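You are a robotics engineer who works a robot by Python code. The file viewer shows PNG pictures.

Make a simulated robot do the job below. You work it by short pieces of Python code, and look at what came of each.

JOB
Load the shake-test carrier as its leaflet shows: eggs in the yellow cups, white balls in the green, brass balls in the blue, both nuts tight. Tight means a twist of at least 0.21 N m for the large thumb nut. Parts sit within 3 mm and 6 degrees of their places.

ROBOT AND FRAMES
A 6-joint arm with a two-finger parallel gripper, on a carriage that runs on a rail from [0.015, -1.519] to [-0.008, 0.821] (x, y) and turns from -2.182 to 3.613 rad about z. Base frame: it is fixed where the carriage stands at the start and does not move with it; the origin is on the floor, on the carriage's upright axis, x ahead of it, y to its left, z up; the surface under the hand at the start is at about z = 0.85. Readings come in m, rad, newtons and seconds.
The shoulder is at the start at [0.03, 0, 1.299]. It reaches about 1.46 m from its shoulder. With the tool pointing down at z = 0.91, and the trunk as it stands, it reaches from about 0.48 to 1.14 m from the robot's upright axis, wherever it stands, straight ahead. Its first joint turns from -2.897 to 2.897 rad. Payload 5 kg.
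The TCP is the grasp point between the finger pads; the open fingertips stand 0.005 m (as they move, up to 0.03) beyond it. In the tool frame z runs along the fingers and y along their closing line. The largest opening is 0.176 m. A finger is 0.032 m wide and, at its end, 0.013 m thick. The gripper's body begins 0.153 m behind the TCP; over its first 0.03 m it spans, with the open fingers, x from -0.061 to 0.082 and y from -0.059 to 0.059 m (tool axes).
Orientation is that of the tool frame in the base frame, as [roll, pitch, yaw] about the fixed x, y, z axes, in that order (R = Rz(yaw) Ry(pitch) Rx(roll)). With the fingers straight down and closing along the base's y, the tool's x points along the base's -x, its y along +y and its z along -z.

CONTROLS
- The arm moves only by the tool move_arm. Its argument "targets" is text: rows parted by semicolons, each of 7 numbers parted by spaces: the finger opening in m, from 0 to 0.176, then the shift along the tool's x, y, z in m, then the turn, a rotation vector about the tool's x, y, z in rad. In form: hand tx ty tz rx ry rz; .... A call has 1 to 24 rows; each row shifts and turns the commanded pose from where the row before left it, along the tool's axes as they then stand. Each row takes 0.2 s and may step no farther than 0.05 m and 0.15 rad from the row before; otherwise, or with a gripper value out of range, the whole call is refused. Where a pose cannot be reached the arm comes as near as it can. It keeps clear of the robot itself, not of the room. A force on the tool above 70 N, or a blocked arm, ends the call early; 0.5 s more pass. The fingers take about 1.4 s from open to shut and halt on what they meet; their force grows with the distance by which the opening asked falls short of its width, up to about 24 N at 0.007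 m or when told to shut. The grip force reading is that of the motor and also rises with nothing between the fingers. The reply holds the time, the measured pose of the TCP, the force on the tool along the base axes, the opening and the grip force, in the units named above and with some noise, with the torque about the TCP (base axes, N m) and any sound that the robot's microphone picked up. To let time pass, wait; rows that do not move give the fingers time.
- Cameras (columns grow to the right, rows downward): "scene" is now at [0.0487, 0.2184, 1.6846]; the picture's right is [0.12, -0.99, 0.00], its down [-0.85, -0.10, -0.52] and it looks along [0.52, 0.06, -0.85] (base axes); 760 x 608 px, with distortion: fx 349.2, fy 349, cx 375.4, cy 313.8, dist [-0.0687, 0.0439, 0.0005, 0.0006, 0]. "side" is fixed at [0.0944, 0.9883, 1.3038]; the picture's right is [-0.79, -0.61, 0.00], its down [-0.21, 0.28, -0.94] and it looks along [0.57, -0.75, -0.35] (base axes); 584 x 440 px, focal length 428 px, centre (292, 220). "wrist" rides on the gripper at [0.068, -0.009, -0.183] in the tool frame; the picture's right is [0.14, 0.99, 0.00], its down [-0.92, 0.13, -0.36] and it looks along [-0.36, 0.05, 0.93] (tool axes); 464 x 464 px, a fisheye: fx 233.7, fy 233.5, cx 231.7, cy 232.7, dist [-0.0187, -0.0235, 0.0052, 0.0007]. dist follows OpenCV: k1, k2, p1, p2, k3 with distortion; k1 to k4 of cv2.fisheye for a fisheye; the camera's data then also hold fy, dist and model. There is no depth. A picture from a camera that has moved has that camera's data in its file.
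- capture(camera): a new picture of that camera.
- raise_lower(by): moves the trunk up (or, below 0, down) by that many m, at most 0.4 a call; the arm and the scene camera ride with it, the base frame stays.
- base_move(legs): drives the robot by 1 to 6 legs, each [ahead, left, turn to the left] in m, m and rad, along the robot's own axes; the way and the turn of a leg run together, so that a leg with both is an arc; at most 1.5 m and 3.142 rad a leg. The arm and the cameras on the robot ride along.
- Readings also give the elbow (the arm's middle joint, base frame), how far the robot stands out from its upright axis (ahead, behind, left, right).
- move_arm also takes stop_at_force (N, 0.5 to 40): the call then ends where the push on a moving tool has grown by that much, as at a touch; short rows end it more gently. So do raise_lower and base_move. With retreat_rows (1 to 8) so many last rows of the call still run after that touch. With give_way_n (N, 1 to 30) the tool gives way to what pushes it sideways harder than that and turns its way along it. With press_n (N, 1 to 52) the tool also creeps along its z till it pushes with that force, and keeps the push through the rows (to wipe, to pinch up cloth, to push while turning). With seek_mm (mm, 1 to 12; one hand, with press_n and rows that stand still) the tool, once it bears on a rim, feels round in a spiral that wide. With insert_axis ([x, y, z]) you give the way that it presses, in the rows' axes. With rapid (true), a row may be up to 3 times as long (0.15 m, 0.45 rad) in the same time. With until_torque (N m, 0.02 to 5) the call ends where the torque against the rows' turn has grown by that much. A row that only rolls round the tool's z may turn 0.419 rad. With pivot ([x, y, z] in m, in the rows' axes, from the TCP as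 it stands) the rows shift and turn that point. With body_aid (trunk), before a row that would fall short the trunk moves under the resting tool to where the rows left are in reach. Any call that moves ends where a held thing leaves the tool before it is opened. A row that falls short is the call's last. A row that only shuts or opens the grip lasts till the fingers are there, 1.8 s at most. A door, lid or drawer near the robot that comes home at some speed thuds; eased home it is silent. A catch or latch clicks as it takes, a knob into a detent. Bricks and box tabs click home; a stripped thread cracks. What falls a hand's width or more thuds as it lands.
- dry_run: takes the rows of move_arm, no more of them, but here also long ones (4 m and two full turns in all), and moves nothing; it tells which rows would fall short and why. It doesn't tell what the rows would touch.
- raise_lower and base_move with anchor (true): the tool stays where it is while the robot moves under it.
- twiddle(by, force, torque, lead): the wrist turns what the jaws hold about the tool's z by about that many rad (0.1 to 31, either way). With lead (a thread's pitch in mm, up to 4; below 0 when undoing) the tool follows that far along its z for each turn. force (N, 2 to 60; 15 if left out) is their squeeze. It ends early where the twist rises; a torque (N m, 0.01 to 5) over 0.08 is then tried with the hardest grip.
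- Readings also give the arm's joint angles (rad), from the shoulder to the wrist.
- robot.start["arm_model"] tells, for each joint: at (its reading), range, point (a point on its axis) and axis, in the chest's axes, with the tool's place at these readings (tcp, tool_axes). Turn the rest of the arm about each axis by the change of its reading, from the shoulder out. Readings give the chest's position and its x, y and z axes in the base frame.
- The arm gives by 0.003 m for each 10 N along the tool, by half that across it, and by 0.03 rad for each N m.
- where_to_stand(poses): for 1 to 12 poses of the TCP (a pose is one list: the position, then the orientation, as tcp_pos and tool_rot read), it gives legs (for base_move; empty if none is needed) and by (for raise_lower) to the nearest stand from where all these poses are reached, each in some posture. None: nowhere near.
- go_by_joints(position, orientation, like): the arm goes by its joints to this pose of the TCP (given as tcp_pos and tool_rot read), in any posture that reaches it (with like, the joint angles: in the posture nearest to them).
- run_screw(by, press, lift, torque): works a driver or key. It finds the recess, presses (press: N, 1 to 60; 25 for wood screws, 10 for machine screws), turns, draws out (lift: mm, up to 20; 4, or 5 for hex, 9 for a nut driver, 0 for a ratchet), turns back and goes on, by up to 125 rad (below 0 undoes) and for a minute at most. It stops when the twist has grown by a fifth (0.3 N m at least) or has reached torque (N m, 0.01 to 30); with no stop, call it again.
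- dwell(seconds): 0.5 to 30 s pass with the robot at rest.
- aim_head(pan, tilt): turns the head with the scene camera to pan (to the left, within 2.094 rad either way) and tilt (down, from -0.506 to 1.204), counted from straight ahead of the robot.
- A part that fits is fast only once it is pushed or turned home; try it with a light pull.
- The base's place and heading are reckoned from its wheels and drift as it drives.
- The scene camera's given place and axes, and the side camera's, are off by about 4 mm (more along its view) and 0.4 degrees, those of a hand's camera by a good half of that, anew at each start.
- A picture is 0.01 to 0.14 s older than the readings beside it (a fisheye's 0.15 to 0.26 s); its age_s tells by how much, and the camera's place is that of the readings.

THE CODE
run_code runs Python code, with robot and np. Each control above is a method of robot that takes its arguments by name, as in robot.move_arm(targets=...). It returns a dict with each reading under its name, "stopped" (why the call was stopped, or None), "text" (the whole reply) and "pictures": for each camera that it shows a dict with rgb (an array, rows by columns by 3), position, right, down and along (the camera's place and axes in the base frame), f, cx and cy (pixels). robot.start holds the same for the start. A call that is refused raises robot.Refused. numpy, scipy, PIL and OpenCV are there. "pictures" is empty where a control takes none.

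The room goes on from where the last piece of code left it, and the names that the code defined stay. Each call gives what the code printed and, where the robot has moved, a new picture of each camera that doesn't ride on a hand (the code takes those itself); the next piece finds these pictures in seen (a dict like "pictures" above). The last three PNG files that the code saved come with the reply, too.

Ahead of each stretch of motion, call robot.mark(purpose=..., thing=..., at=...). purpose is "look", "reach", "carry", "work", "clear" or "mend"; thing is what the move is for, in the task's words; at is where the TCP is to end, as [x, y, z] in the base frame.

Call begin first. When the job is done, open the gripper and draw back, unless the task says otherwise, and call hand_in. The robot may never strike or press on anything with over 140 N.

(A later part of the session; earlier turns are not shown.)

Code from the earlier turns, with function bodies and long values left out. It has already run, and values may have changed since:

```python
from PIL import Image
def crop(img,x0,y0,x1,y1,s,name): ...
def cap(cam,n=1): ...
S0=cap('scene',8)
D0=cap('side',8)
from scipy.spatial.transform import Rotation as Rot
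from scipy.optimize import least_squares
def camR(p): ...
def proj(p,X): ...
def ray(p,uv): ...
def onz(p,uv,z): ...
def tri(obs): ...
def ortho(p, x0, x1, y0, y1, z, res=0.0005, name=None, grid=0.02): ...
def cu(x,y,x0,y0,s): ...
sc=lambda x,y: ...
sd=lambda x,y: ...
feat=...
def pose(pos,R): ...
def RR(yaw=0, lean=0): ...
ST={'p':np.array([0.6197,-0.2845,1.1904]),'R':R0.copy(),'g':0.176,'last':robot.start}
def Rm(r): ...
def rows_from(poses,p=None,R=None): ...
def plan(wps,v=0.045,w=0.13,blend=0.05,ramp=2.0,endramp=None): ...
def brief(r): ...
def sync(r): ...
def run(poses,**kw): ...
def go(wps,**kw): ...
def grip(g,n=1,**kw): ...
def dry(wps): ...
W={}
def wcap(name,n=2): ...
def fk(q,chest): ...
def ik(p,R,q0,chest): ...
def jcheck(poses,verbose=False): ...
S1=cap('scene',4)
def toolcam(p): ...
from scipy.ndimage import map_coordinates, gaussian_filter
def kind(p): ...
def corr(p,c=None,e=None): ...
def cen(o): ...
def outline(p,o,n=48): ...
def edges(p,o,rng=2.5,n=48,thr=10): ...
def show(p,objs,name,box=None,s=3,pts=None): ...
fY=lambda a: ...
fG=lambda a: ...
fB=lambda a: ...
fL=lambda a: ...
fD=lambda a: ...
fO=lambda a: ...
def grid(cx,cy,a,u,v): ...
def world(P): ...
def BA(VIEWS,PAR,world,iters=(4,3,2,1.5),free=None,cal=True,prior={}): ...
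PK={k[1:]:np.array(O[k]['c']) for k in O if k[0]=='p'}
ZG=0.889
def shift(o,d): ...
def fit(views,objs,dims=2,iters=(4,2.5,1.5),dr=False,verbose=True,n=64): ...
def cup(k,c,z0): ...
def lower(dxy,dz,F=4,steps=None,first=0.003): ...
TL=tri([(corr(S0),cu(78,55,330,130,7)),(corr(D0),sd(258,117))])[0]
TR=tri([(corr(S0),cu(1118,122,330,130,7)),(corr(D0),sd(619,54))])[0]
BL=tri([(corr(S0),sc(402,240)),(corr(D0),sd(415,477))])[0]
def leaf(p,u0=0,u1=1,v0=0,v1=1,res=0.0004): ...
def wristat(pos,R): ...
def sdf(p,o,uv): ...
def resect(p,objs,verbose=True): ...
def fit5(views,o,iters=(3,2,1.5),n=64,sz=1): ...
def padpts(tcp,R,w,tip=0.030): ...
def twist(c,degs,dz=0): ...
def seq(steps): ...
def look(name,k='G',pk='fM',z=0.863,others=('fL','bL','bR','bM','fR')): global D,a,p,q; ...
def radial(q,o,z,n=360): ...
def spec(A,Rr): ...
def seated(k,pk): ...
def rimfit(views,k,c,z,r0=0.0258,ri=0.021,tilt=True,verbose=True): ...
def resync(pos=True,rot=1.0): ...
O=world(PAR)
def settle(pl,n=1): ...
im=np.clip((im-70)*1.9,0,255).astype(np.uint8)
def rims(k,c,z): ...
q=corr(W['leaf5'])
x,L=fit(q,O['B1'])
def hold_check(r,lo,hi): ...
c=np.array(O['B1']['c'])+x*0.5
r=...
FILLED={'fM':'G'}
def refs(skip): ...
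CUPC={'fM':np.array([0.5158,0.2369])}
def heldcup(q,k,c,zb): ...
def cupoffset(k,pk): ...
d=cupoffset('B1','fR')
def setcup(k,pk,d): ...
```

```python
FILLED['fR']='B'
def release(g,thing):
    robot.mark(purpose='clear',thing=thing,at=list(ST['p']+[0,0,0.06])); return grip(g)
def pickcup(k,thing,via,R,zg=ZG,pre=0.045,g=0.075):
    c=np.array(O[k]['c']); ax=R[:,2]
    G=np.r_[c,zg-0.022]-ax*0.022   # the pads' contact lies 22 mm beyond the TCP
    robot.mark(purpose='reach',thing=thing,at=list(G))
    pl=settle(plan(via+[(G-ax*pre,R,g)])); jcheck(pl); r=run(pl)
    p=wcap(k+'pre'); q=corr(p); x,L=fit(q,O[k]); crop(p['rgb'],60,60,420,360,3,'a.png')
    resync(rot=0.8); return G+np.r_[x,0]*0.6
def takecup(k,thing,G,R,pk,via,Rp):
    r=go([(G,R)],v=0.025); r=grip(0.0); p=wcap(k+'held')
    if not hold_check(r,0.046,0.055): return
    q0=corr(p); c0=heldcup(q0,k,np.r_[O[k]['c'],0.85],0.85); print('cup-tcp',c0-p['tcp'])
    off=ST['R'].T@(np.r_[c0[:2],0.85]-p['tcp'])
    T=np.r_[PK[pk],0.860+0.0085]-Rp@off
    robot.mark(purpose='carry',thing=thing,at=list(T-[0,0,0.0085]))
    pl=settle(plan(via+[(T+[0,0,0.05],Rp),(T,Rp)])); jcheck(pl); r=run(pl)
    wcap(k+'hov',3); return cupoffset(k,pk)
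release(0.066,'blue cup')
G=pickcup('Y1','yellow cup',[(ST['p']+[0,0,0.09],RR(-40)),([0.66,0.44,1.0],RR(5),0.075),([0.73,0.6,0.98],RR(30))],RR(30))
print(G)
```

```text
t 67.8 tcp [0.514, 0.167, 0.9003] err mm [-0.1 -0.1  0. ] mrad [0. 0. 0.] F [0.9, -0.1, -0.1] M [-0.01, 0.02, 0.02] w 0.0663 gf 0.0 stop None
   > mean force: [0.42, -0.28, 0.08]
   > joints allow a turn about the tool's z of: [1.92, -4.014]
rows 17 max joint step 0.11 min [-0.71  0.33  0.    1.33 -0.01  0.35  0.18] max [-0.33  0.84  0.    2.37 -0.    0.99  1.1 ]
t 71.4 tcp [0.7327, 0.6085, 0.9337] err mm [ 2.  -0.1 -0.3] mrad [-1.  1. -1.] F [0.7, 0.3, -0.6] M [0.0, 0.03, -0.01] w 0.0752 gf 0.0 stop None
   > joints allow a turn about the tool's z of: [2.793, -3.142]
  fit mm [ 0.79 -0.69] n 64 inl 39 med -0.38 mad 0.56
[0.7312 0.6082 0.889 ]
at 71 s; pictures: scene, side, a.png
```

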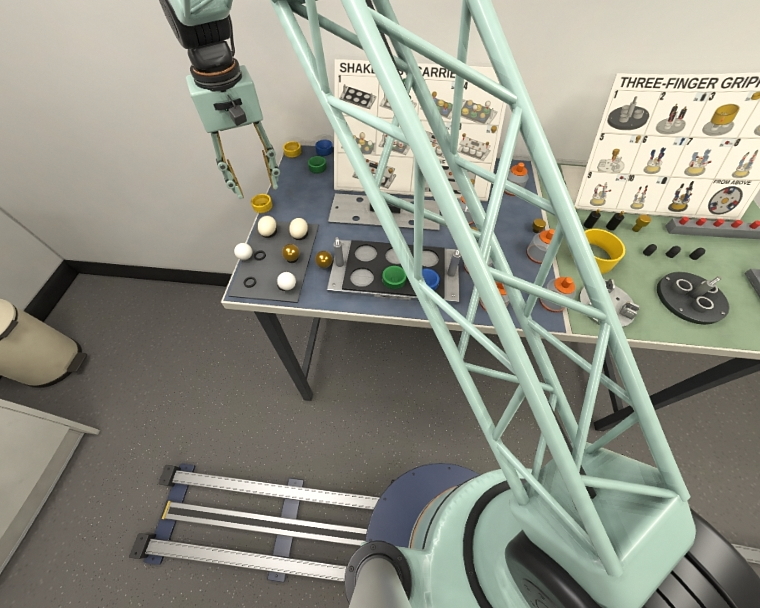

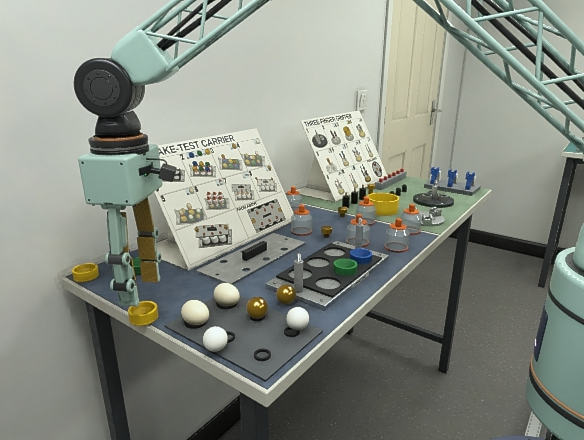

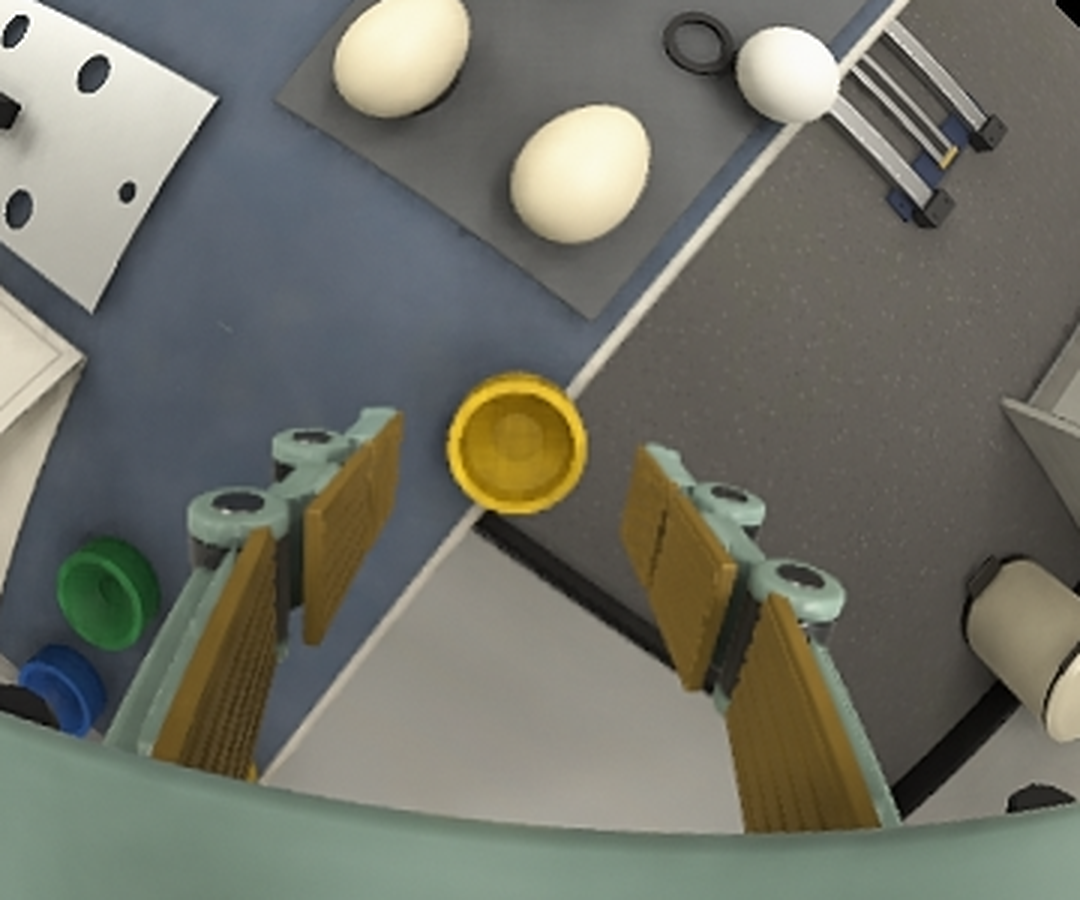

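```python
G=G+np.array([0.0004,-0.0007,0])
d=takecup('Y1','yellow cup',G,RR(30),'fL',[(G+[0,0,0.09],RR(32)),([0.60,0.40,1.015],RR(42))],RR(45))
```

```text
t 72.7 tcp [0.7307, 0.6059, 0.8894] err mm [-0.9 -1.6  0.4] mrad [ 2. -1.  1.] F [0.5, -0.5, 0.1] M [-0.01, -0.01, 0.01] w 0.0752 gf 0.2 stop None
   > joints allow a turn about the tool's z of: [2.793, -3.142]
t 74.1 tcp [0.7308, 0.6059, 0.8894] err mm [-0.8 -1.6  0.4] mrad [ 1. -2.  1.] F [-0.2, 0.3, -0.4] M [0.02, -0.02, 0.0] w 0.0507 gf 23.9 stop None
   > mean force: [-0.05, -0.1, 0.28]
   > joints allow a turn about the tool's z of: [2.793, -3.142]
held True
  fit mm [ 3.15  0.16 -0.79] n 114 inl 101 med 0.01 mad 0.34
cup-tcp [ 0.003   0.0029 -0.0402]
rows 15 max joint step 0.11 min [-0.71  0.42  0.    1.33 -0.    0.41 -0.22] max [-0.56  0.87  0.    2.25 -0.    0.99  0.18]
t 77.3 tcp [0.5108, 0.3042, 0.9069] err mm [-1.8 -1.5 -1. ] mrad [ 0. -1. -1.] F [0.2, 0.0, 0.7] M [0.06, -0.12, 0.0] w 0.05 gf 23.2 stop None
   > joints allow a turn about the tool's z of: [3.142, -2.793]
  fit mm [ 3.15  0.16 -0.79] n 114 inl 101 med 0.01 mad 0.34
  fit mm [ 0.51 -2.41 -1.28] n 346 inl 322 med 0.02 mad 0.26
  fit mm [ 1.04  1.57 -3.  ] n 95 inl 70 med 0.00 mad 0.46
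cam [-0.0009 -0.0168  0.2366] [-0.0008 -0.0161  0.2401] table z 0.8492091597897239
pocket-cup mm [ 2.2275  1.8738 -5.9307]
at 77 s; pictures: scene, side, a.png
```

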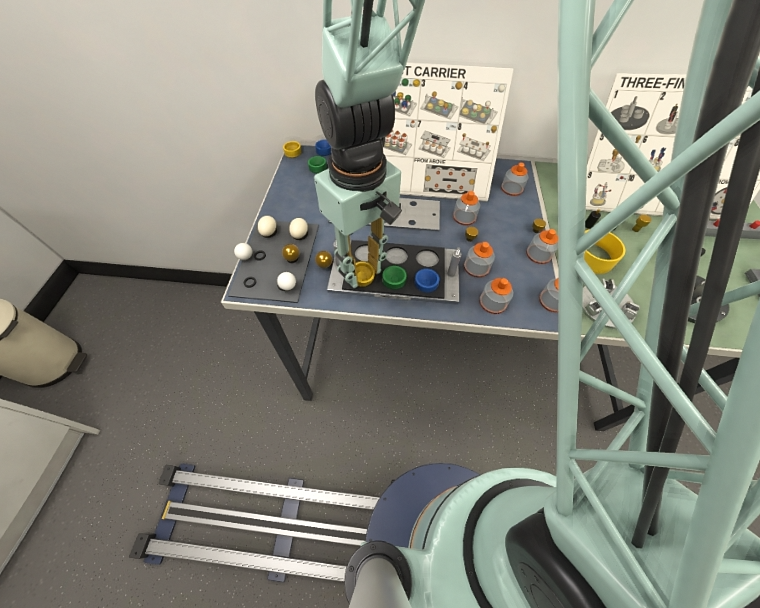

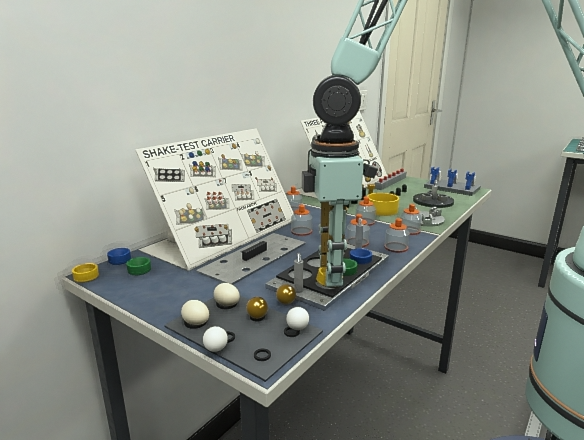

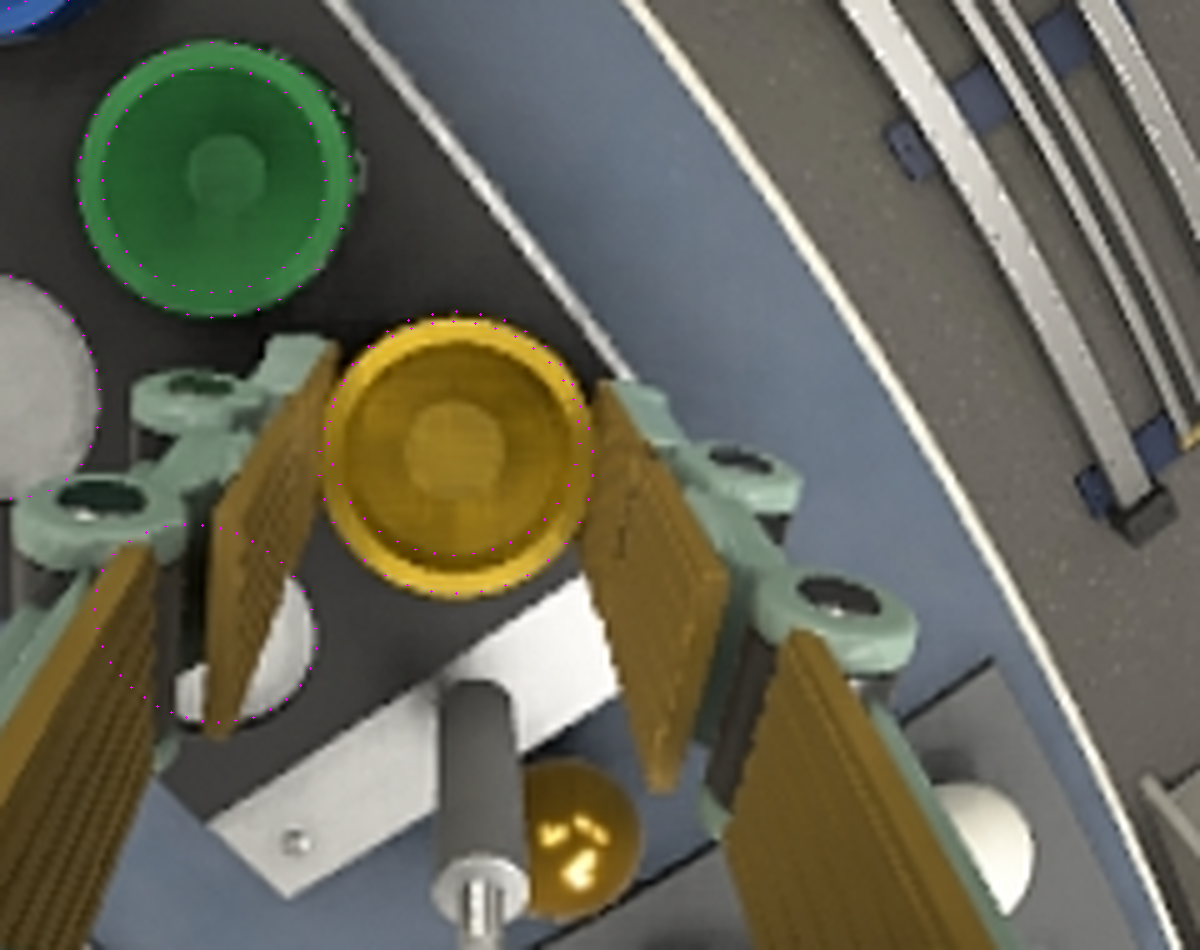

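```python
D=cap('side',2); Sx=cap('scene',3)
fit(corr(D),[O['p'+k] for k in ('bM','bR')],dims=2); fit(corr(Sx),[O['p'+k] for k in ('bM','bR')],dims=2); fit([corr(Sx),corr(D)],O['brassB'],dims=2)
fy=lambda a:a[...,:2].mean(-1)
def ymodel(c,tilt,dep,rf):
    ax=Rot.from_rotvec([tilt[0],tilt[1],0]).apply([0,0,1]); L=rims('Y',c,c[2]); cf=np.array(c)-ax*dep
    L.append(dict(t='cyl',c=cf[:2],z0=cf[2],z1=cf[2],r=rf,f=fy)); 
    for o in L: o['tilt']=np.array(tilt)
    return L
def yfit(views,c,tilt,dep,rf,free):
    x0=np.r_[c,np.array(tilt)/20,dep,rf]; x=np.zeros(len(free))
    def mk(x):
        y=x0.copy(); y[free]+=x; return y,ymodel(y[:3],y[3:5]*20,y[5],y[6])
    for rng in (3,2,1.3):
        L=mk(x)[1]; E=[(q,j,*edges(q,L[j],rng if kind(q)=='wrist' else 1.2,60,thr=4)) for q in views for j in ((0,1,2) if kind(q)=='wrist' else (1,))]
        def f(x):
            L=mk(x)[1]; return np.concatenate([sdf(q,L[j],pts)/gn for q,j,pts,gn in E])
        s=least_squares(f,x,loss='cauchy',f_scale=0.3,x_scale=0.001); x=s.x
    y,L=mk(x); print(y[:3],'tilt',np.degrees(y[3:5]*20).round(1),y[5:],len(s.fun),(abs(s.fun)<0.5).sum()); return y,L
q0=corr(W['Y1held']); y0,L0=yfit([q0],[0.7338,0.6088,0.8705],[0,0],0.015,0.0095,[0,1,2,5,6])
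q1=resect(W['Y1hov'],refs('fL')); y1,L1=yfit([q1],[0.5120,0.3060,0.888],np.radians([6,-6]),y0[5],y0[6],[0,1,2,3,4])
a=np.hstack([show(q0,L0,None,(195,180,275,260),8),show(q1,L1,None,(195,180,275,260),8)]); Image.fromarray(a).save('a.png')
show(corr(D),L1[:2],'b.png',(295,240,365,300),12); show(corr(Sx),L1[:2],'c.png',(335,250,395,300),14);
```

```text
fit mm [ 0.01 -0.12] n 78 inl 52 med 0.01 mad 0.25
  fit mm [-0.31 -0.42] n 127 inl 126 med -0.05 mad 0.11
  fit mm [-0.05 -0.37] n 126 inl 126 med -0.04 mad 0.23
[0.7338 0.6088 0.8703] tilt [0. 0.] [0.0181 0.0098] 149 137
  fit mm [ 0.51 -2.41 -1.28] n 346 inl 322 med 0.02 mad 0.26
[0.5104 0.305  0.8901] tilt [  9.7 -10.3] [0.0181 0.0098] 172 160
at 77 s; pictures: a.png, b.png, c.png
```

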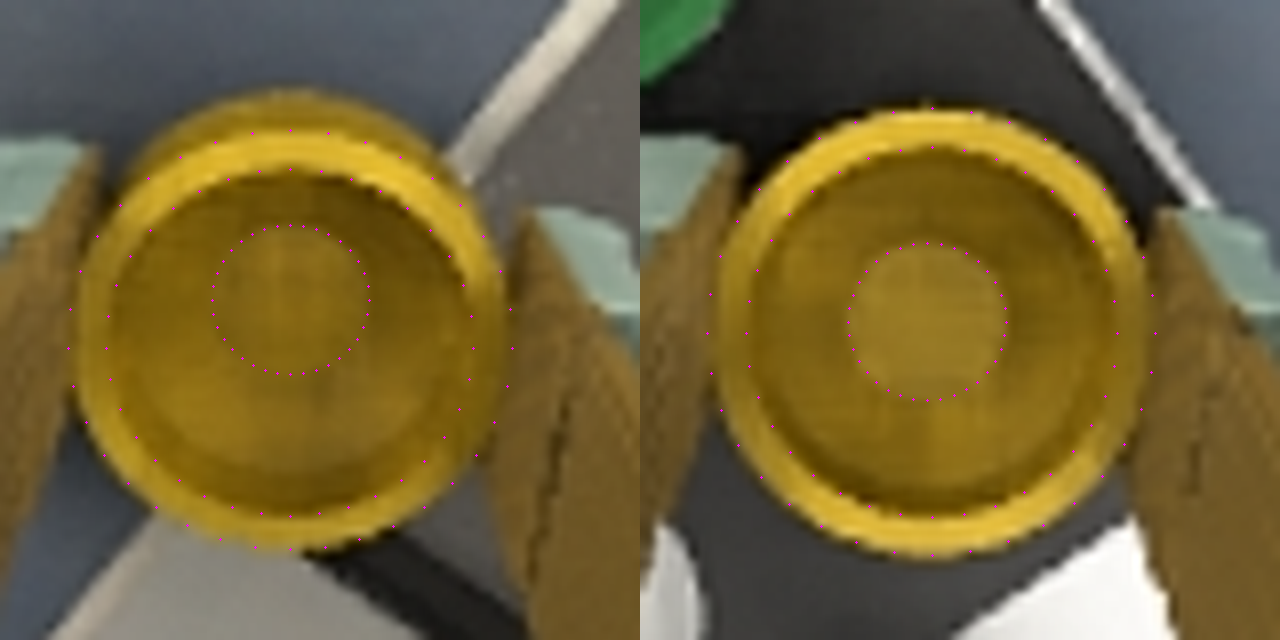

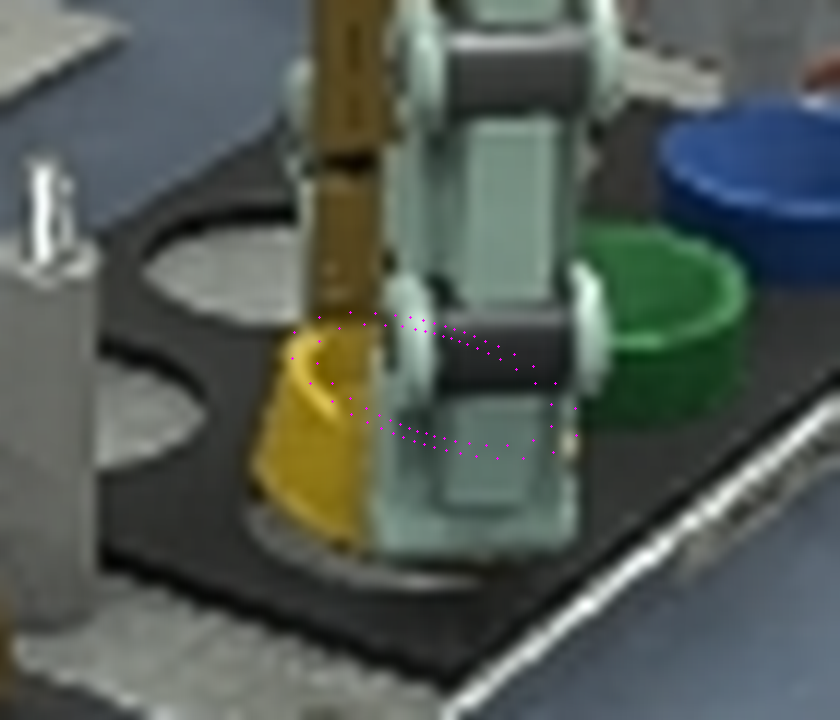

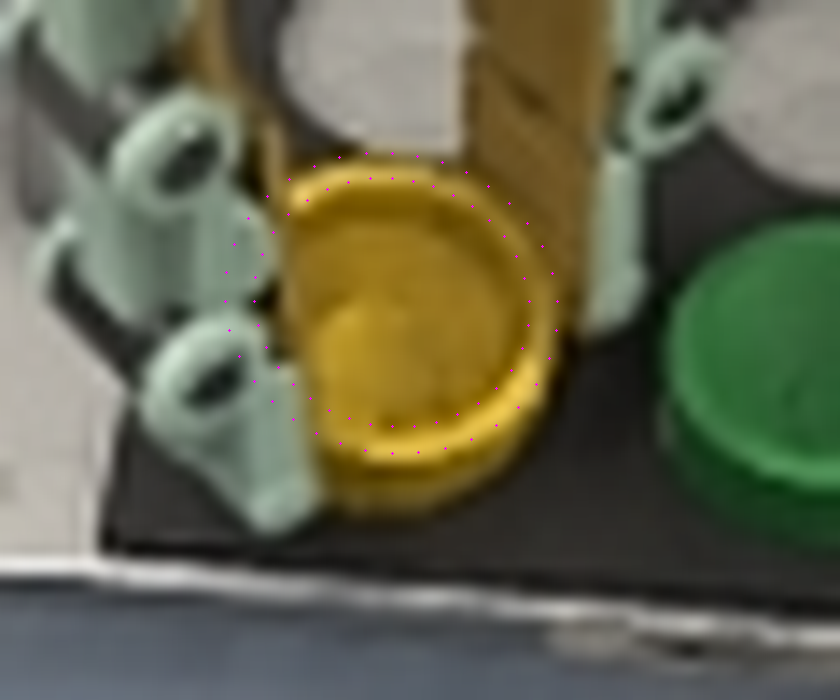

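```python
robot.mark(purpose='mend',thing='yellow cup',at=[0.522,0.315,0.899])
cb=np.array([0.5141,0.3085,0.868]); pv=ST['R'].T@(cb-W['Y1hov']['tcp']); print(pv)
dl=np.r_[PK['fL']-cb[:2],0]
r=run(seq([(dl*0.2+[0,0,0.002],-2,pv),(dl*0.3+[0,0,0.001],-4.5,pv),(dl*0.3,-4.5,pv),(dl*0.2+[0,0,-0.001],-2.8,pv),([0,0,0],)]))
p=wcap('Y1hov2',3); q1=resect(p,refs('fL')); D=cap('side',2); Sx=cap('scene',3)
y1,L1=yfit([q1,corr(Sx),corr(D)],[*PK['fL'],0.891],[0,0],y0[5],y0[6],[0,1,2,3,4])
y1,L1=yfit([q1,corr(Sx)],[*PK['fL'],0.891],[0,0],y0[5],y0[6],[0,1,2,3,4])
x,L=fit([q1,corr(Sx)],[cup('Y',y1[:2],y1[2]-0.021)],dims=3); print(L[0]['c'],L[0]['z0'],PK['fL'])
show(q1,L1+[O['pfL']],'a.png',(195,180,275,260),12)
show(corr(D),L,'b.png',(295,240,365,300),12); show(corr(Sx),L1[:2],'c.png',(335,250,395,300),14);
```

```text
[-0.0054  0.0007  0.0389]
t 78.5 tcp [0.5196, 0.3121, 0.91] err mm [-0.4 -0.9 -0.1] mrad [-8.  2.  0.] F [0.6, 0.2, -0.9] M [-0.04, 0.08, 0.0] w 0.05 gf 23.7 stop None
   > joints allow a turn about the tool's z of: [3.142, -2.793]
  fit mm [ 0.18 -1.44  2.47] n 348 inl 306 med 0.02 mad 0.25
[0.5155 0.3101 0.8908] tilt [-0.1 -0.2] [0.0181 0.0098] 253 218
[0.5155 0.3101 0.8911] tilt [ 0.1 -0.1] [0.0181 0.0098] 212 188
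  fit mm [ 0.04 -0.05  0.54] n 110 inl 101 med -0.09 mad 0.22
[0.5155 0.31  ] 0.870619517150351 [0.5148 0.3092]
at 79 s; pictures: scene, side, a.png, b.png, c.png
```

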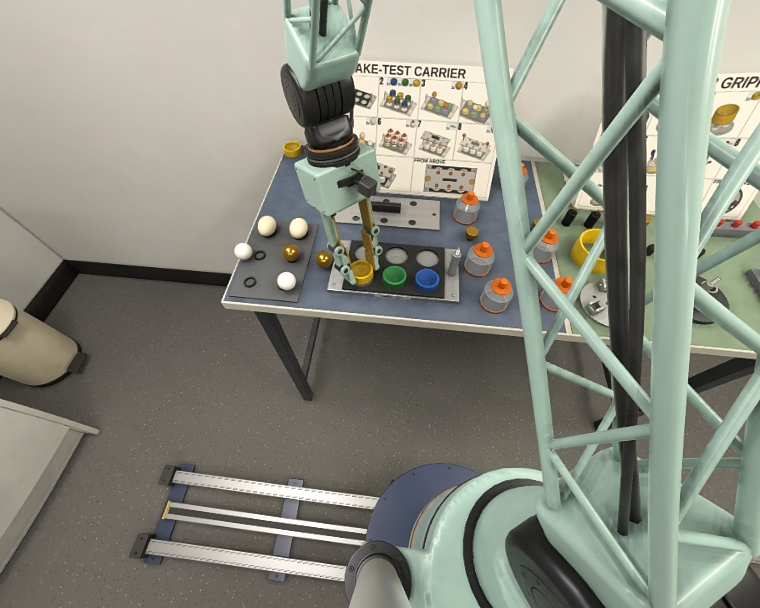

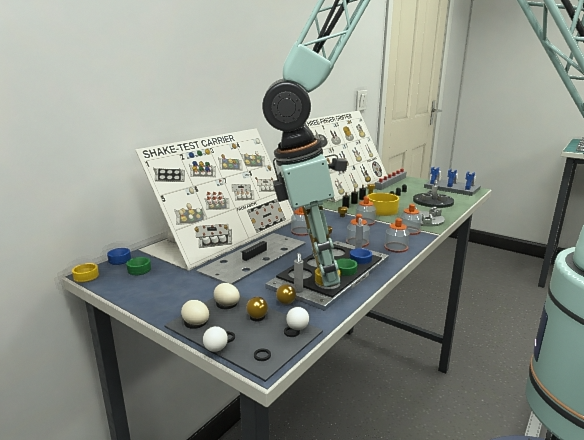

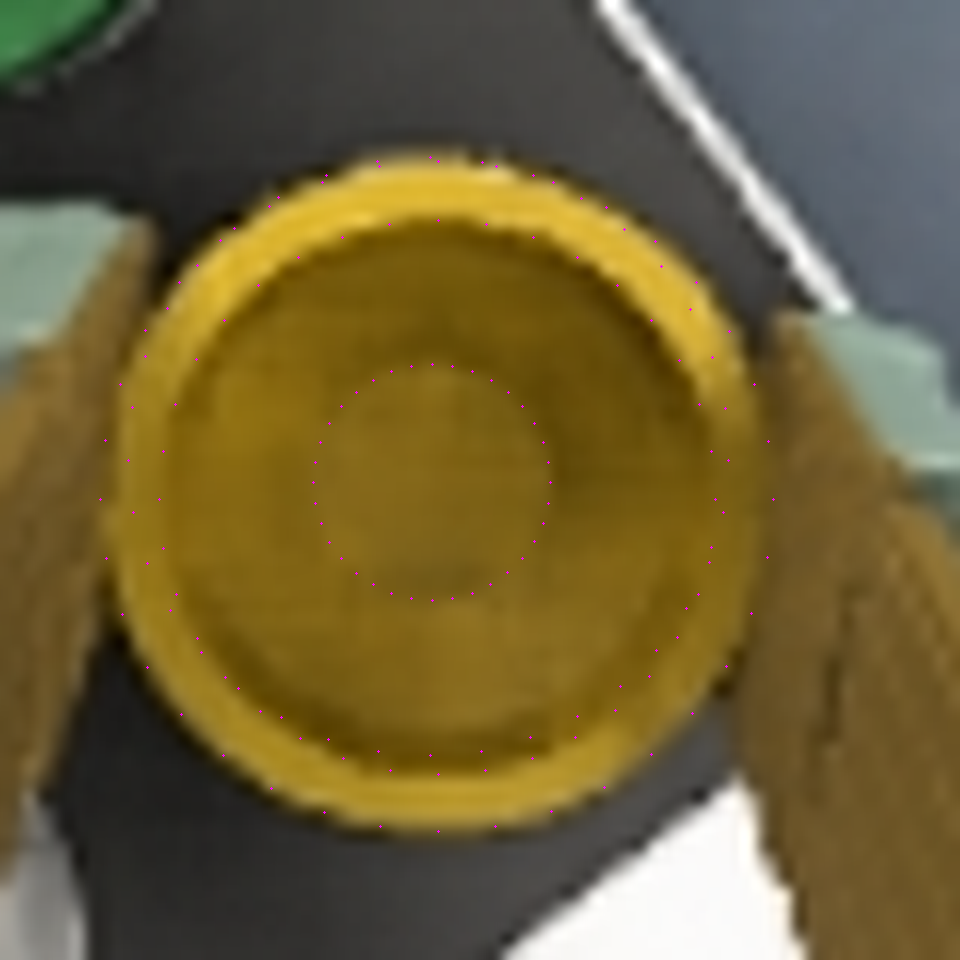

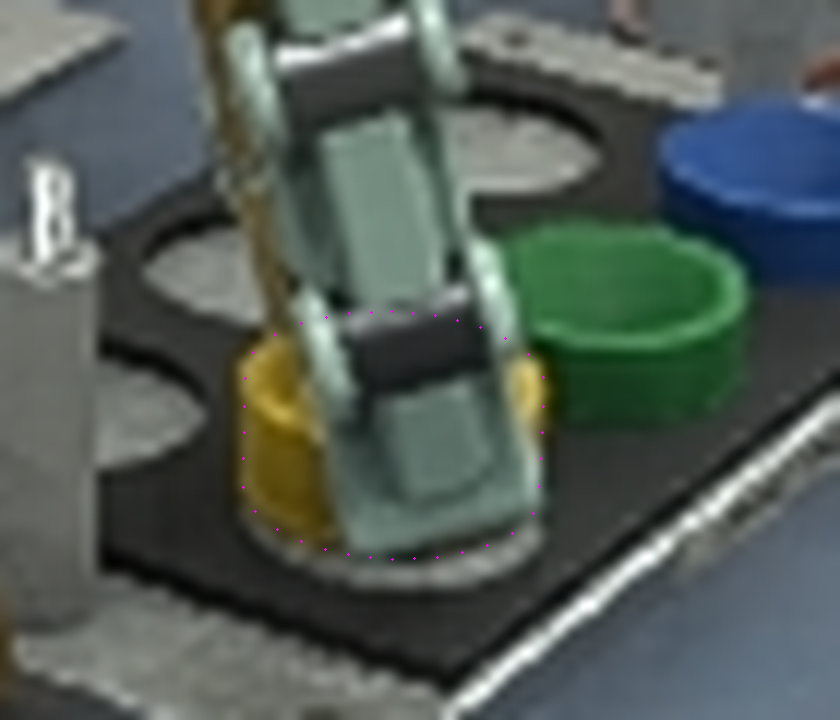

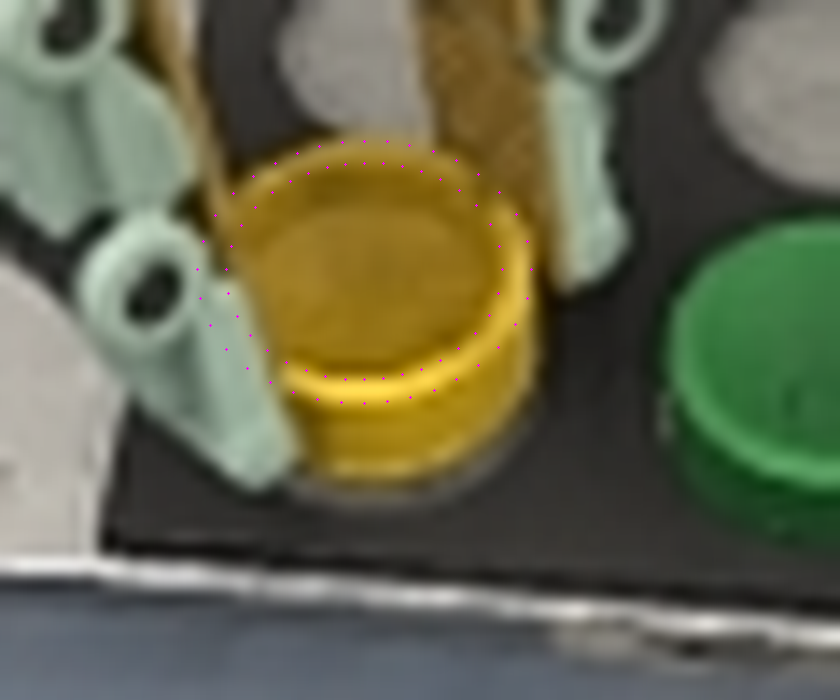

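```python
def down_axis(): return [float(v) for v in ST['R'].T@np.array([0,0,-1.])]
def insert(k,pk,d,thing):
    h=-d[2]; z0=ST['last']['tcp_pos'][2]; R=ST['R'].copy()
    r=lower(d[:2],h+0.0012,F=3,first=0.0008); ST['R']=R
    went=z0-r['tcp_pos'][2]; print('went',went,'of',h)
    if r['stopped'] and went<h-0.003:
        robot.mark(purpose='work',thing=thing,at=list(ST['p']-[0,0,0.005]))
        r=grip(ST['g'],2,press_n=6,seek_mm=2,insert_axis=down_axis()); sync(r); print('went',z0-r['tcp_pos'][2],'of',h)
    p=wcap(k+'in'); q=resect(p,refs(pk)); D=cap('side',2); Sx=cap('scene',2)
    L=rimfit([q,corr(D),corr(Sx)],k,PK[pk],0.8812); print(PK[pk]); CUPC[pk]=L[0]['c']
    L=rims(k,PK[pk],0.8811)
    show(q,L,'a.png',(190,170,280,275),9); u=proj(corr(D),np.r_[PK[pk],0.875])[0].astype(int); show(corr(D),L[:1],'b.png',(u[0]-30,u[1]-25,u[0]+30,u[1]+20),14)
    u=proj(corr(Sx),np.r_[PK[pk],0.875])[0].astype(int); show(corr(Sx),L[:1],'c.png',(u[0]-30,u[1]-25,u[0]+30,u[1]+20),14)
robot.mark(purpose='carry',thing='yellow cup',at=list(ST['p']-[0,0,0.01]))
insert('Y1','fL',np.array([-0.0007,-0.0008,-0.010]),'yellow cup')
```

```text
t 80.3 tcp [0.5181, 0.3122, 0.9011] err mm [-1.2 -0.   2.2] mrad [-3. -2. -1.] F [-1.0, 0.2, 0.2] M [0.03, -0.01, 0.01] w 0.05 gf 23.5 stop stopped in row 6: the force on the tool changed by as much as was asked; the commanded pose now lies on the row's line, as far along as the tool got
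   > joints allow a turn about the tool's z of: [3.142, -2.793]
   > stopped in row 6: the force on the tool changed by as much as was asked; the commanded pose now lies on the row's line, as far along as the tool got
went 0.008900000000000019 of 0.01
  fit mm [ 1.76 -1.72  0.82] n 351 inl 340 med 0.04 mad 0.18
  rim [0.514  0.3092 0.8823] r 25.86 21.5 tilt [-0.4 -1.5] n 241 214
[0.5148 0.3092]
at 80 s; pictures: scene, side, a.png, b.png, c.png
```

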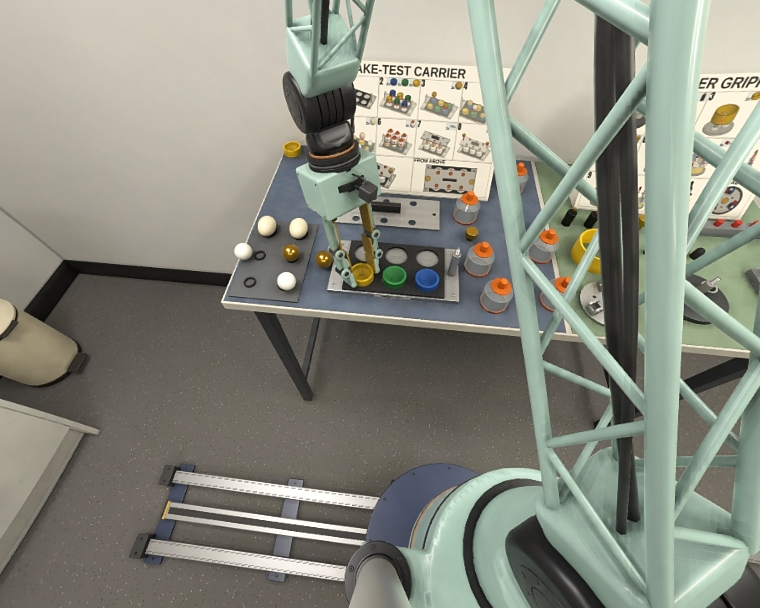

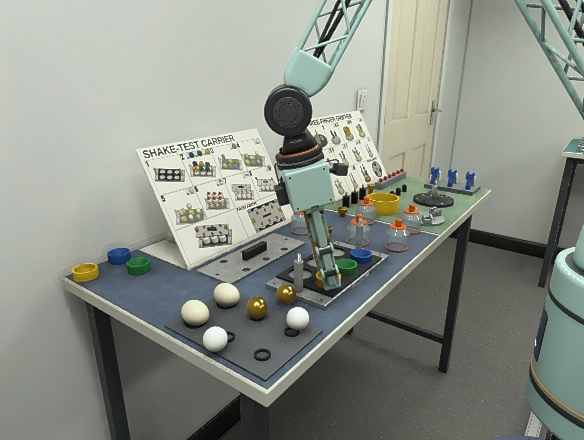

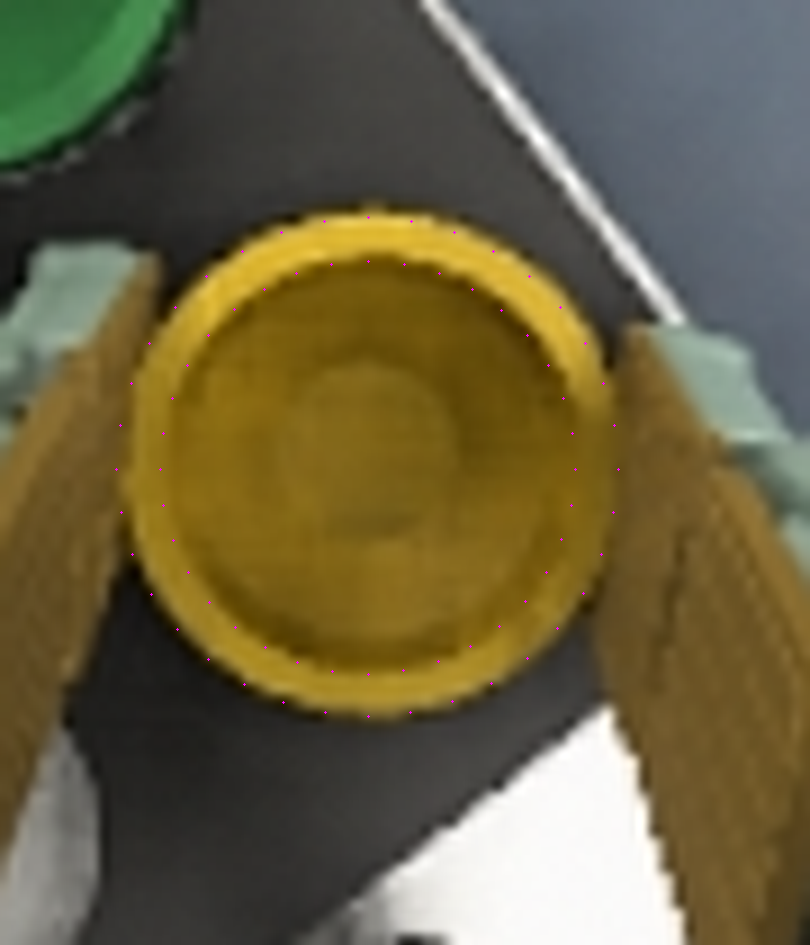

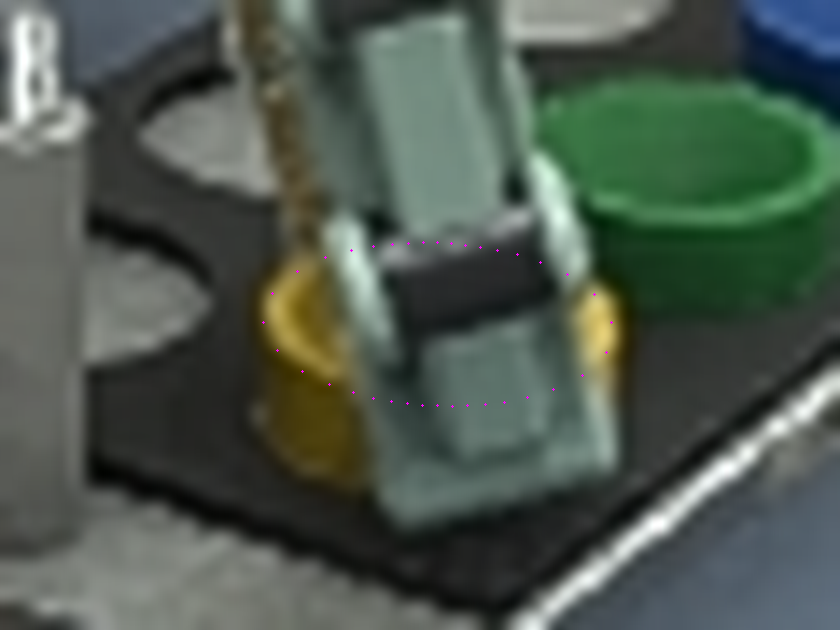

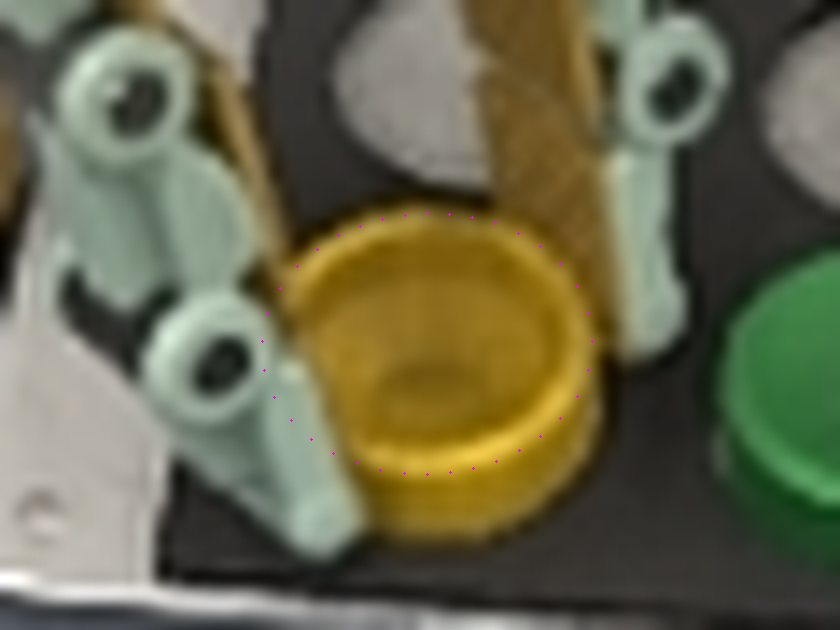

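```python
FILLED['fL']='Y'
def T3(a,b): return tri([(corr(S0),sc(*a)),(corr(D0),sd(*b))])[0]
ST1=T3(*feat['stud1']); ST2=T3(*feat['stud2']); print(ST1,ST2)
DOME={k:T3(*feat[k]) for k in ('dome1','dome2','dome3','dome4','dome5')}; DOME['dome6']=onz(corr(S0),sc(898,466),0.927); NUT={k:T3(*feat[k]) for k in ('nut1','nut2')}; EGG={k:T3(*feat[k]) for k in ('eggA','eggB')}
print(DOME,NUT,EGG)
def d_cyl(X,c,r,z1): 
    a=np.linalg.norm(X[:,:2]-np.array(c[:2]),axis=1)-r; b=X[:,2]-z1
    return np.where((a>0)&(b>0),np.hypot(a,b),np.maximum(a,b))
def d_box(X,lo,hi):
    d=np.maximum(np.array(lo)-X,X-np.array(hi)); return np.linalg.norm(np.maximum(d,0),axis=1)+np.minimum(d.max(1),0)
ln=np.cross(TR-TL,BL-TL); ln/=np.linalg.norm(ln); ln*=np.sign(ln[2])
def d_leaf(X):
    d=np.stack([(X-TL)@ln,X[:,1]-0.433,0.008-X[:,1],X[:,2]-1.118],1); return np.linalg.norm(np.maximum(d,0),axis=1)+np.minimum(d.max(1),0)
OBS={'table':lambda X:d_box(X,[0.425,-0.9,0.8],[1.03,0.612,0.85]),'wall':lambda X:1.032-X[:,0],'leaflet':d_leaf,
 'carrier':lambda X:d_box(X,[0.477,0.095,0.8],[0.626,0.381,0.860]),'tray':lambda X:d_box(X,[0.48,0.127,0.8],[0.623,0.349,0.865]),
 'plate':lambda X:np.minimum(d_box(X,[0.69,0.137,0.8],[0.803,0.424,0.855]),d_box(X,[0.737,0.24,0.8],[0.755,0.322,0.878])),'mat':lambda X:d_box(X,[0.44,0.44,0.8],[0.685,0.602,0.854])}
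def addcyl(n,c,r,z1): OBS[n]=lambda X,c=np.array(c),r=r,z1=z1:d_cyl(X,c,r,z1)
def addsph(n,c,r): OBS[n]=lambda X,c=np.array(c),r=r:np.linalg.norm(X-c,axis=1)-r
def adddome(n,c,z=0.85): OBS[n]=lambda X,c=np.array(c),z=z:np.minimum(d_cyl(X,c,0.032,z+0.056),np.minimum(d_cyl(X,c,0.018,z+0.064),d_cyl(X,c,0.008,z+0.079)))
for n,s in (('studL',ST1),('studR',ST2)): OBS[n]=lambda X,s=s:np.minimum(d_cyl(X,s,0.0085,0.931),d_cyl(X,s,0.004,0.946))
for k in DOME: adddome(k,DOME[k])
for k in NUT: addcyl(k,NUT[k],0.015,0.877)
for k in EGG: OBS[k]=lambda X,c=EGG[k]:np.linalg.norm(X-c-np.clip(X[:,:1]-c[0],-0.007,0.007)*[1,0,0],axis=1)-0.0225
for k in ('whiteA','whiteB','brassA','brassB'): addsph(k,O[k]['c'],O[k]['r'])
for k in ('G2','Y2','B2'): addcyl(k,O[k]['c'],0.026,0.871)
for k in FILLED: addcyl('cup_'+k,PK[k],0.026,0.881)
def boxpts(lo,hi,st=0.006):
    ax=[np.linspace(a,b,max(2,int(np.ceil((b-a)/st))+1)) for a,b in zip(lo,hi)]; G=np.stack(np.meshgrid(*ax,indexing='ij'),-1).reshape(-1,3)
    return G[((G==lo)|(G==hi)).any(1)]
def tipz(w): return 0.031-0.085*(1-np.sqrt(1-((w-0.056)/2/0.085)**2))
_gp={}
def grippts(w):
    w=round(w,3)
    if w in _gp: return _gp[w]
    h=w/2; t=tipz(w); F=[boxpts([-0.016,h,t-0.028],[0.016,h+0.013,t],0.004),boxpts([-0.021,h+0.003,t-0.048],[0.021,h+0.025,t-0.026]),boxpts([-0.016,h,t-0.075],[0.016,h+0.022,t-0.03]),boxpts([-0.021,h+0.003,t-0.095],[0.021,h+0.028,t-0.072])]
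    for s in np.linspace(0,1,8): F.append(boxpts([-0.016,h+(0.028-h)*s,(t-0.09)*(1-s)-0.15*s-0.004],[0.016,h+(0.028-h)*s+0.026,(t-0.09)*(1-s)-0.15*s+0.004],0.01))
    F=np.vstack(F); B=[F,F*[1,-1,1],boxpts([-0.061,-0.059,-0.25],[0.061,0.059,-0.153],0.012),boxpts([0.06,-0.03,-0.22],[0.10,0.015,-0.17],0.012),boxpts([-0.055,-0.055,-0.39],[0.055,0.055,-0.25],0.02)]
    _gp[w]=np.vstack(B); return _gp[w]
def cylpts(c,ax,r,h0,h1):
    ax=np.array(ax,float); u=np.cross(ax,[0,1,0.01]); u/=np.linalg.norm(u); v=np.cross(ax,u); a=np.linspace(0,2*np.pi,32,endpoint=False)
    return np.vstack([np.array(c)+rr*(np.outer(np.cos(a),u)+np.outer(np.sin(a),v))+ax*h for h in np.linspace(h0,h1,4) for rr in (r,r*0.6)])
def clear(poses,skip=(),held=None,w=None,lim=0.012,sub=3,out=True,skipheld=()):
    res={}; prev=(ST['p'],ST['R']) if len(poses)>1 else poses[0][:2]
    for i,(p,R,g) in enumerate(poses):
        for s in (np.arange(1,sub+1)/sub if len(poses)>1 else [1]):
            pp=prev[0]+(p-prev[0])*s; RRr=Rot.from_rotvec(s*Rot.from_matrix(R@prev[1].T).as_rotvec()).as_matrix()@prev[1]
            for nm,Pt in (('',grippts(g if w is None else w)),('held>',held)):
                if Pt is None: continue
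                X=Pt@RRr.T+pp
                for k,f in OBS.items():
                    if k in skip or (nm and k in skipheld): continue
                    d=f(X).min()
                    if d<res.get(nm+k,(9,))[0]: res[nm+k]=(d,i)
        prev=(p,R)
    if out: print('clear mm:',{k:(round(v[0]*1e3,1),v[1]) for k,v in sorted(res.items(),key=lambda a:a[1][0]) if v[0]<lim})
    return res
for k in ('G2','Y2','B2'):
    for yaw,lean in ((-45,8),(-45,12),(-45,16),(-45,20),(-60,12),(-30,12),(0,10),(0,14),(-90,8)):
        R=RR(yaw,lean); G=np.r_[O[k]['c'],0.8605]-R[:,2]*0.031
        print(k,yaw,lean,end=' '); clear([(G,R,0.068)],skip=(k,'table'),lim=0.03)
```

```text
[0.5497 0.3652 0.9417] [0.5515 0.1098 0.9401]
{'dome1': array([0.7509, 0.0757, 0.9266]), 'dome2': array([0.4925, 0.0156, 0.9252]), 'dome3': array([ 0.5127, -0.1177,  0.9245]), 'dome4': array([ 0.6472, -0.1039,  0.9238]), 'dome5': array([ 0.8853, -0.0615,  0.9256]), 'dome6': array([0.5866, 0.051 , 0.927 ])} {'nut1': array([0.6765, 0.063 , 0.8739]), 'nut2': array([ 0.7274, -0.1062,  0.8738])} {'eggA': array([0.6369, 0.5632, 0.8744]), 'eggB': array([0.6376, 0.4833, 0.8745])}
G2 -45 8 clear mm: {'leaflet': (np.float64(9.2), 0), 'B2': (np.float64(20.4), 0), 'Y2': (np.float64(29.1), 0)}
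G2 -45 12 clear mm: {'leaflet': (np.float64(10.7), 0), 'B2': (np.float64(20.6), 0), 'Y2': (np.float64(28.6), 0)}
G2 -45 16 clear mm: {'leaflet': (np.float64(12.2), 0), 'B2': (np.float64(20.9), 0), 'Y2': (np.float64(28.1), 0)}
G2 -45 20 clear mm: {'leaflet': (np.float64(13.7), 0), 'B2': (np.float64(21.3), 0), 'Y2': (np.float64(27.7), 0)}
G2 -60 12 clear mm: {'B2': (np.float64(11.3), 0), 'leaflet': (np.float64(20.5), 0), 'Y2': (np.float64(24.5), 0)}
G2 -30 12 clear mm: {'leaflet': (np.float64(4.4), 0)}
G2 0 10 clear mm: {'leaflet': (np.float64(1.1), 0)}
G2 0 14 clear mm: {'leaflet': (np.float64(1.1), 0)}
G2 -90 8 clear mm: {'B2': (np.float64(10.4), 0), 'leaflet': (np.float64(28.3), 0)}
Y2 -45 8 clear mm: {'wall': (np.float64(-8.3), 0)}
Y2 -45 12 clear mm: {'wall': (np.float64(1.2), 0)}
Y2 -45 16 clear mm: {'wall': (np.float64(7.1), 0)}
Y2 -45 20 clear mm: {'wall': (np.float64(8.7), 0)}
Y2 -60 12 clear mm: {'wall': (np.float64(-3.8), 0)}
Y2 -30 12 clear mm: {'wall': (np.float64(10.0), 0), 'B2': (np.float64(28.1), 0)}
Y2 0 10 clear mm: {'B2': (np.float64(20.8), 0), 'G2': (np.float64(28.2), 0), 'wall': (np.float64(29.9), 0)}
Y2 0 14 clear mm: {'B2': (np.float64(21.5), 0), 'G2': (np.float64(26.4), 0)}
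Y2 -90 8 clear mm: {'wall': (np.float64(-4.0), 0)}
B2 -45 8 clear mm: {'wall': (np.float64(-26.4), 0), 'leaflet': (np.float64(-6.4), 0), 'G2': (np.float64(16.6), 0)}
B2 -45 12 clear mm: {'wall': (np.float64(-16.9), 0), 'leaflet': (np.float64(3.0), 0), 'G2': (np.float64(14.2), 0), 'Y2': (np.float64(29.8), 0)}
B2 -45 16 clear mm: {'wall': (np.float64(-10.9), 0), 'leaflet': (np.float64(9.0), 0), 'G2': (np.float64(11.9), 0), 'Y2': (np.float64(27.8), 0)}
B2 -45 20 clear mm: {'wall': (np.float64(-9.4), 0), 'G2': (np.float64(9.6), 0), 'leaflet': (np.float64(10.6), 0), 'Y2': (np.float64(26.0), 0)}
B2 -60 12 clear mm: {'wall': (np.float64(-21.8), 0), 'G2': (np.float64(8.9), 0), 'leaflet': (np.float64(11.8), 0)}
B2 -30 12 clear mm: {'wall': (np.float64(-8.1), 0), 'leaflet': (np.float64(-1.9), 0), 'Y2': (np.float64(17.3), 0), 'G2': (np.float64(24.4), 0)}
B2 0 10 clear mm: {'leaflet': (np.float64(-2.1), 0), 'wall': (np.float64(11.9), 0), 'Y2': (np.float64(15.7), 0)}
B2 0 14 clear mm: {'leaflet': (np.float64(-2.1), 0), 'Y2': (np.float64(14.6), 0), 'wall': (np.float64(24.5), 0)}
B2 -90 8 clear mm: {'wall': (np.float64(-22.0), 0), 'G2': (np.float64(10.4), 0), 'leaflet': (np.float64(25.1), 0)}
at 80 s; pictures: none, as the robot has not moved
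```

```python
# wall: the skirting's foot and top, and the table's back edge
for nm,p in (('S0',S0),('S1',S1)):
    q=corr(p)
    for y in (1.1,1.4,1.7):
        zs=np.arange(-0.05,0.2,0.002); uv=proj(q,np.stack([np.full_like(zs,1.02),np.full_like(zs,y),zs],1)); v=map_coordinates(p['rgb'].mean(2),[uv[:,1],uv[:,0]],order=1); g=np.gradient(gaussian_filter(v,1.5))
        i,j=g.argmin(),g.argmax(); print(nm,y,'foot',onz(q,uv[i],0.0),'top z at x=1.02',round(zs[j],3))
ortho(corr(W['G1pre']),0.9,1.08,0.42,0.66,0.85,0.0003,'a.png',0.02)
ortho(corr(S1),0.9,1.1,0.42,0.66,0.85,0.0003,'b.png',0.02)
ortho(corr(W['start']),0.9,1.1,-0.25,0.0,0.85,0.0003,'c.png',0.02)
k='B2'
for yaw in (-10,-15,-20,-25,-30):
    for lean in (16,20,25,30):
        R=RR(yaw,lean); G=np.r_[O[k]['c'],0.8615]-R[:,2]*0.031
        res=clear([(G,R,0.064)],skip=(k,'G2','Y2'),out=False); print(yaw,lean,[round(res[a][0]*1e3,1) for a in ('wall','leaflet','table')],end=' | ')
    print()
```

```text
S0 1.1 foot [1.02 1.1  0.  ] top z at x=1.02 0.124
S0 1.4 foot [1.02 1.4  0.  ] top z at x=1.02 0.122
S0 1.7 foot [1.0154 1.693  0.    ] top z at x=1.02 0.116
S1 1.1 foot [1.0624 1.1383 0.    ] top z at x=1.02 0.126
S1 1.4 foot [1.0187 1.3984 0.    ] top z at x=1.02 0.118
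S1 1.7 foot [1.0187 1.698  0.    ] top z at x=1.02 0.118
-10 16 [np.float64(17.0), np.float64(0.4), np.float64(7.2)] | -10 20 [np.float64(17.4), np.float64(1.7), np.float64(6.1)] | -10 25 [np.float64(17.9), np.float64(2.4), np.float64(4.8)] | -10 30 [np.float64(18.6), np.float64(2.9), np.float64(3.6)] | 
-15 16 [np.float64(12.7), np.float64(0.8), np.float64(7.2)] | -15 20 [np.float64(13.8), np.float64(2.0), np.float64(6.1)] | -15 25 [np.float64(14.4), np.float64(2.8), np.float64(4.8)] | -15 30 [np.float64(15.0), np.float64(3.5), np.float64(3.6)] | 
-20 16 [np.float64(8.3), np.float64(1.7), np.float64(7.2)] | -20 20 [np.float64(10.3), np.float64(2.6), np.float64(6.1)] | -20 25 [np.float64(11.0), np.float64(3.6), np.float64(4.8)] | -20 30 [np.float64(11.6), np.float64(4.6), np.float64(3.6)] | 
-25 16 [np.float64(4.1), np.float64(2.7), np.float64(7.2)] | -25 20 [np.float64(6.1), np.float64(3.7), np.float64(6.1)] | -25 25 [np.float64(7.9), np.float64(4.8), np.float64(4.8)] | -25 30 [np.float64(8.4), np.float64(6.1), np.float64(3.6)] | 
-30 16 [np.float64(0.2), np.float64(4.0), np.float64(7.2)] | -30 20 [np.float64(2.1), np.float64(5.1), np.float64(6.1)] | -30 25 [np.float64(4.5), np.float64(6.5), np.float64(4.8)] | -30 30 [np.float64(5.5), np.float64(8.0), np.float64(3.6)] |
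at 80 s; pictures: a.png, b.png, c.png
```

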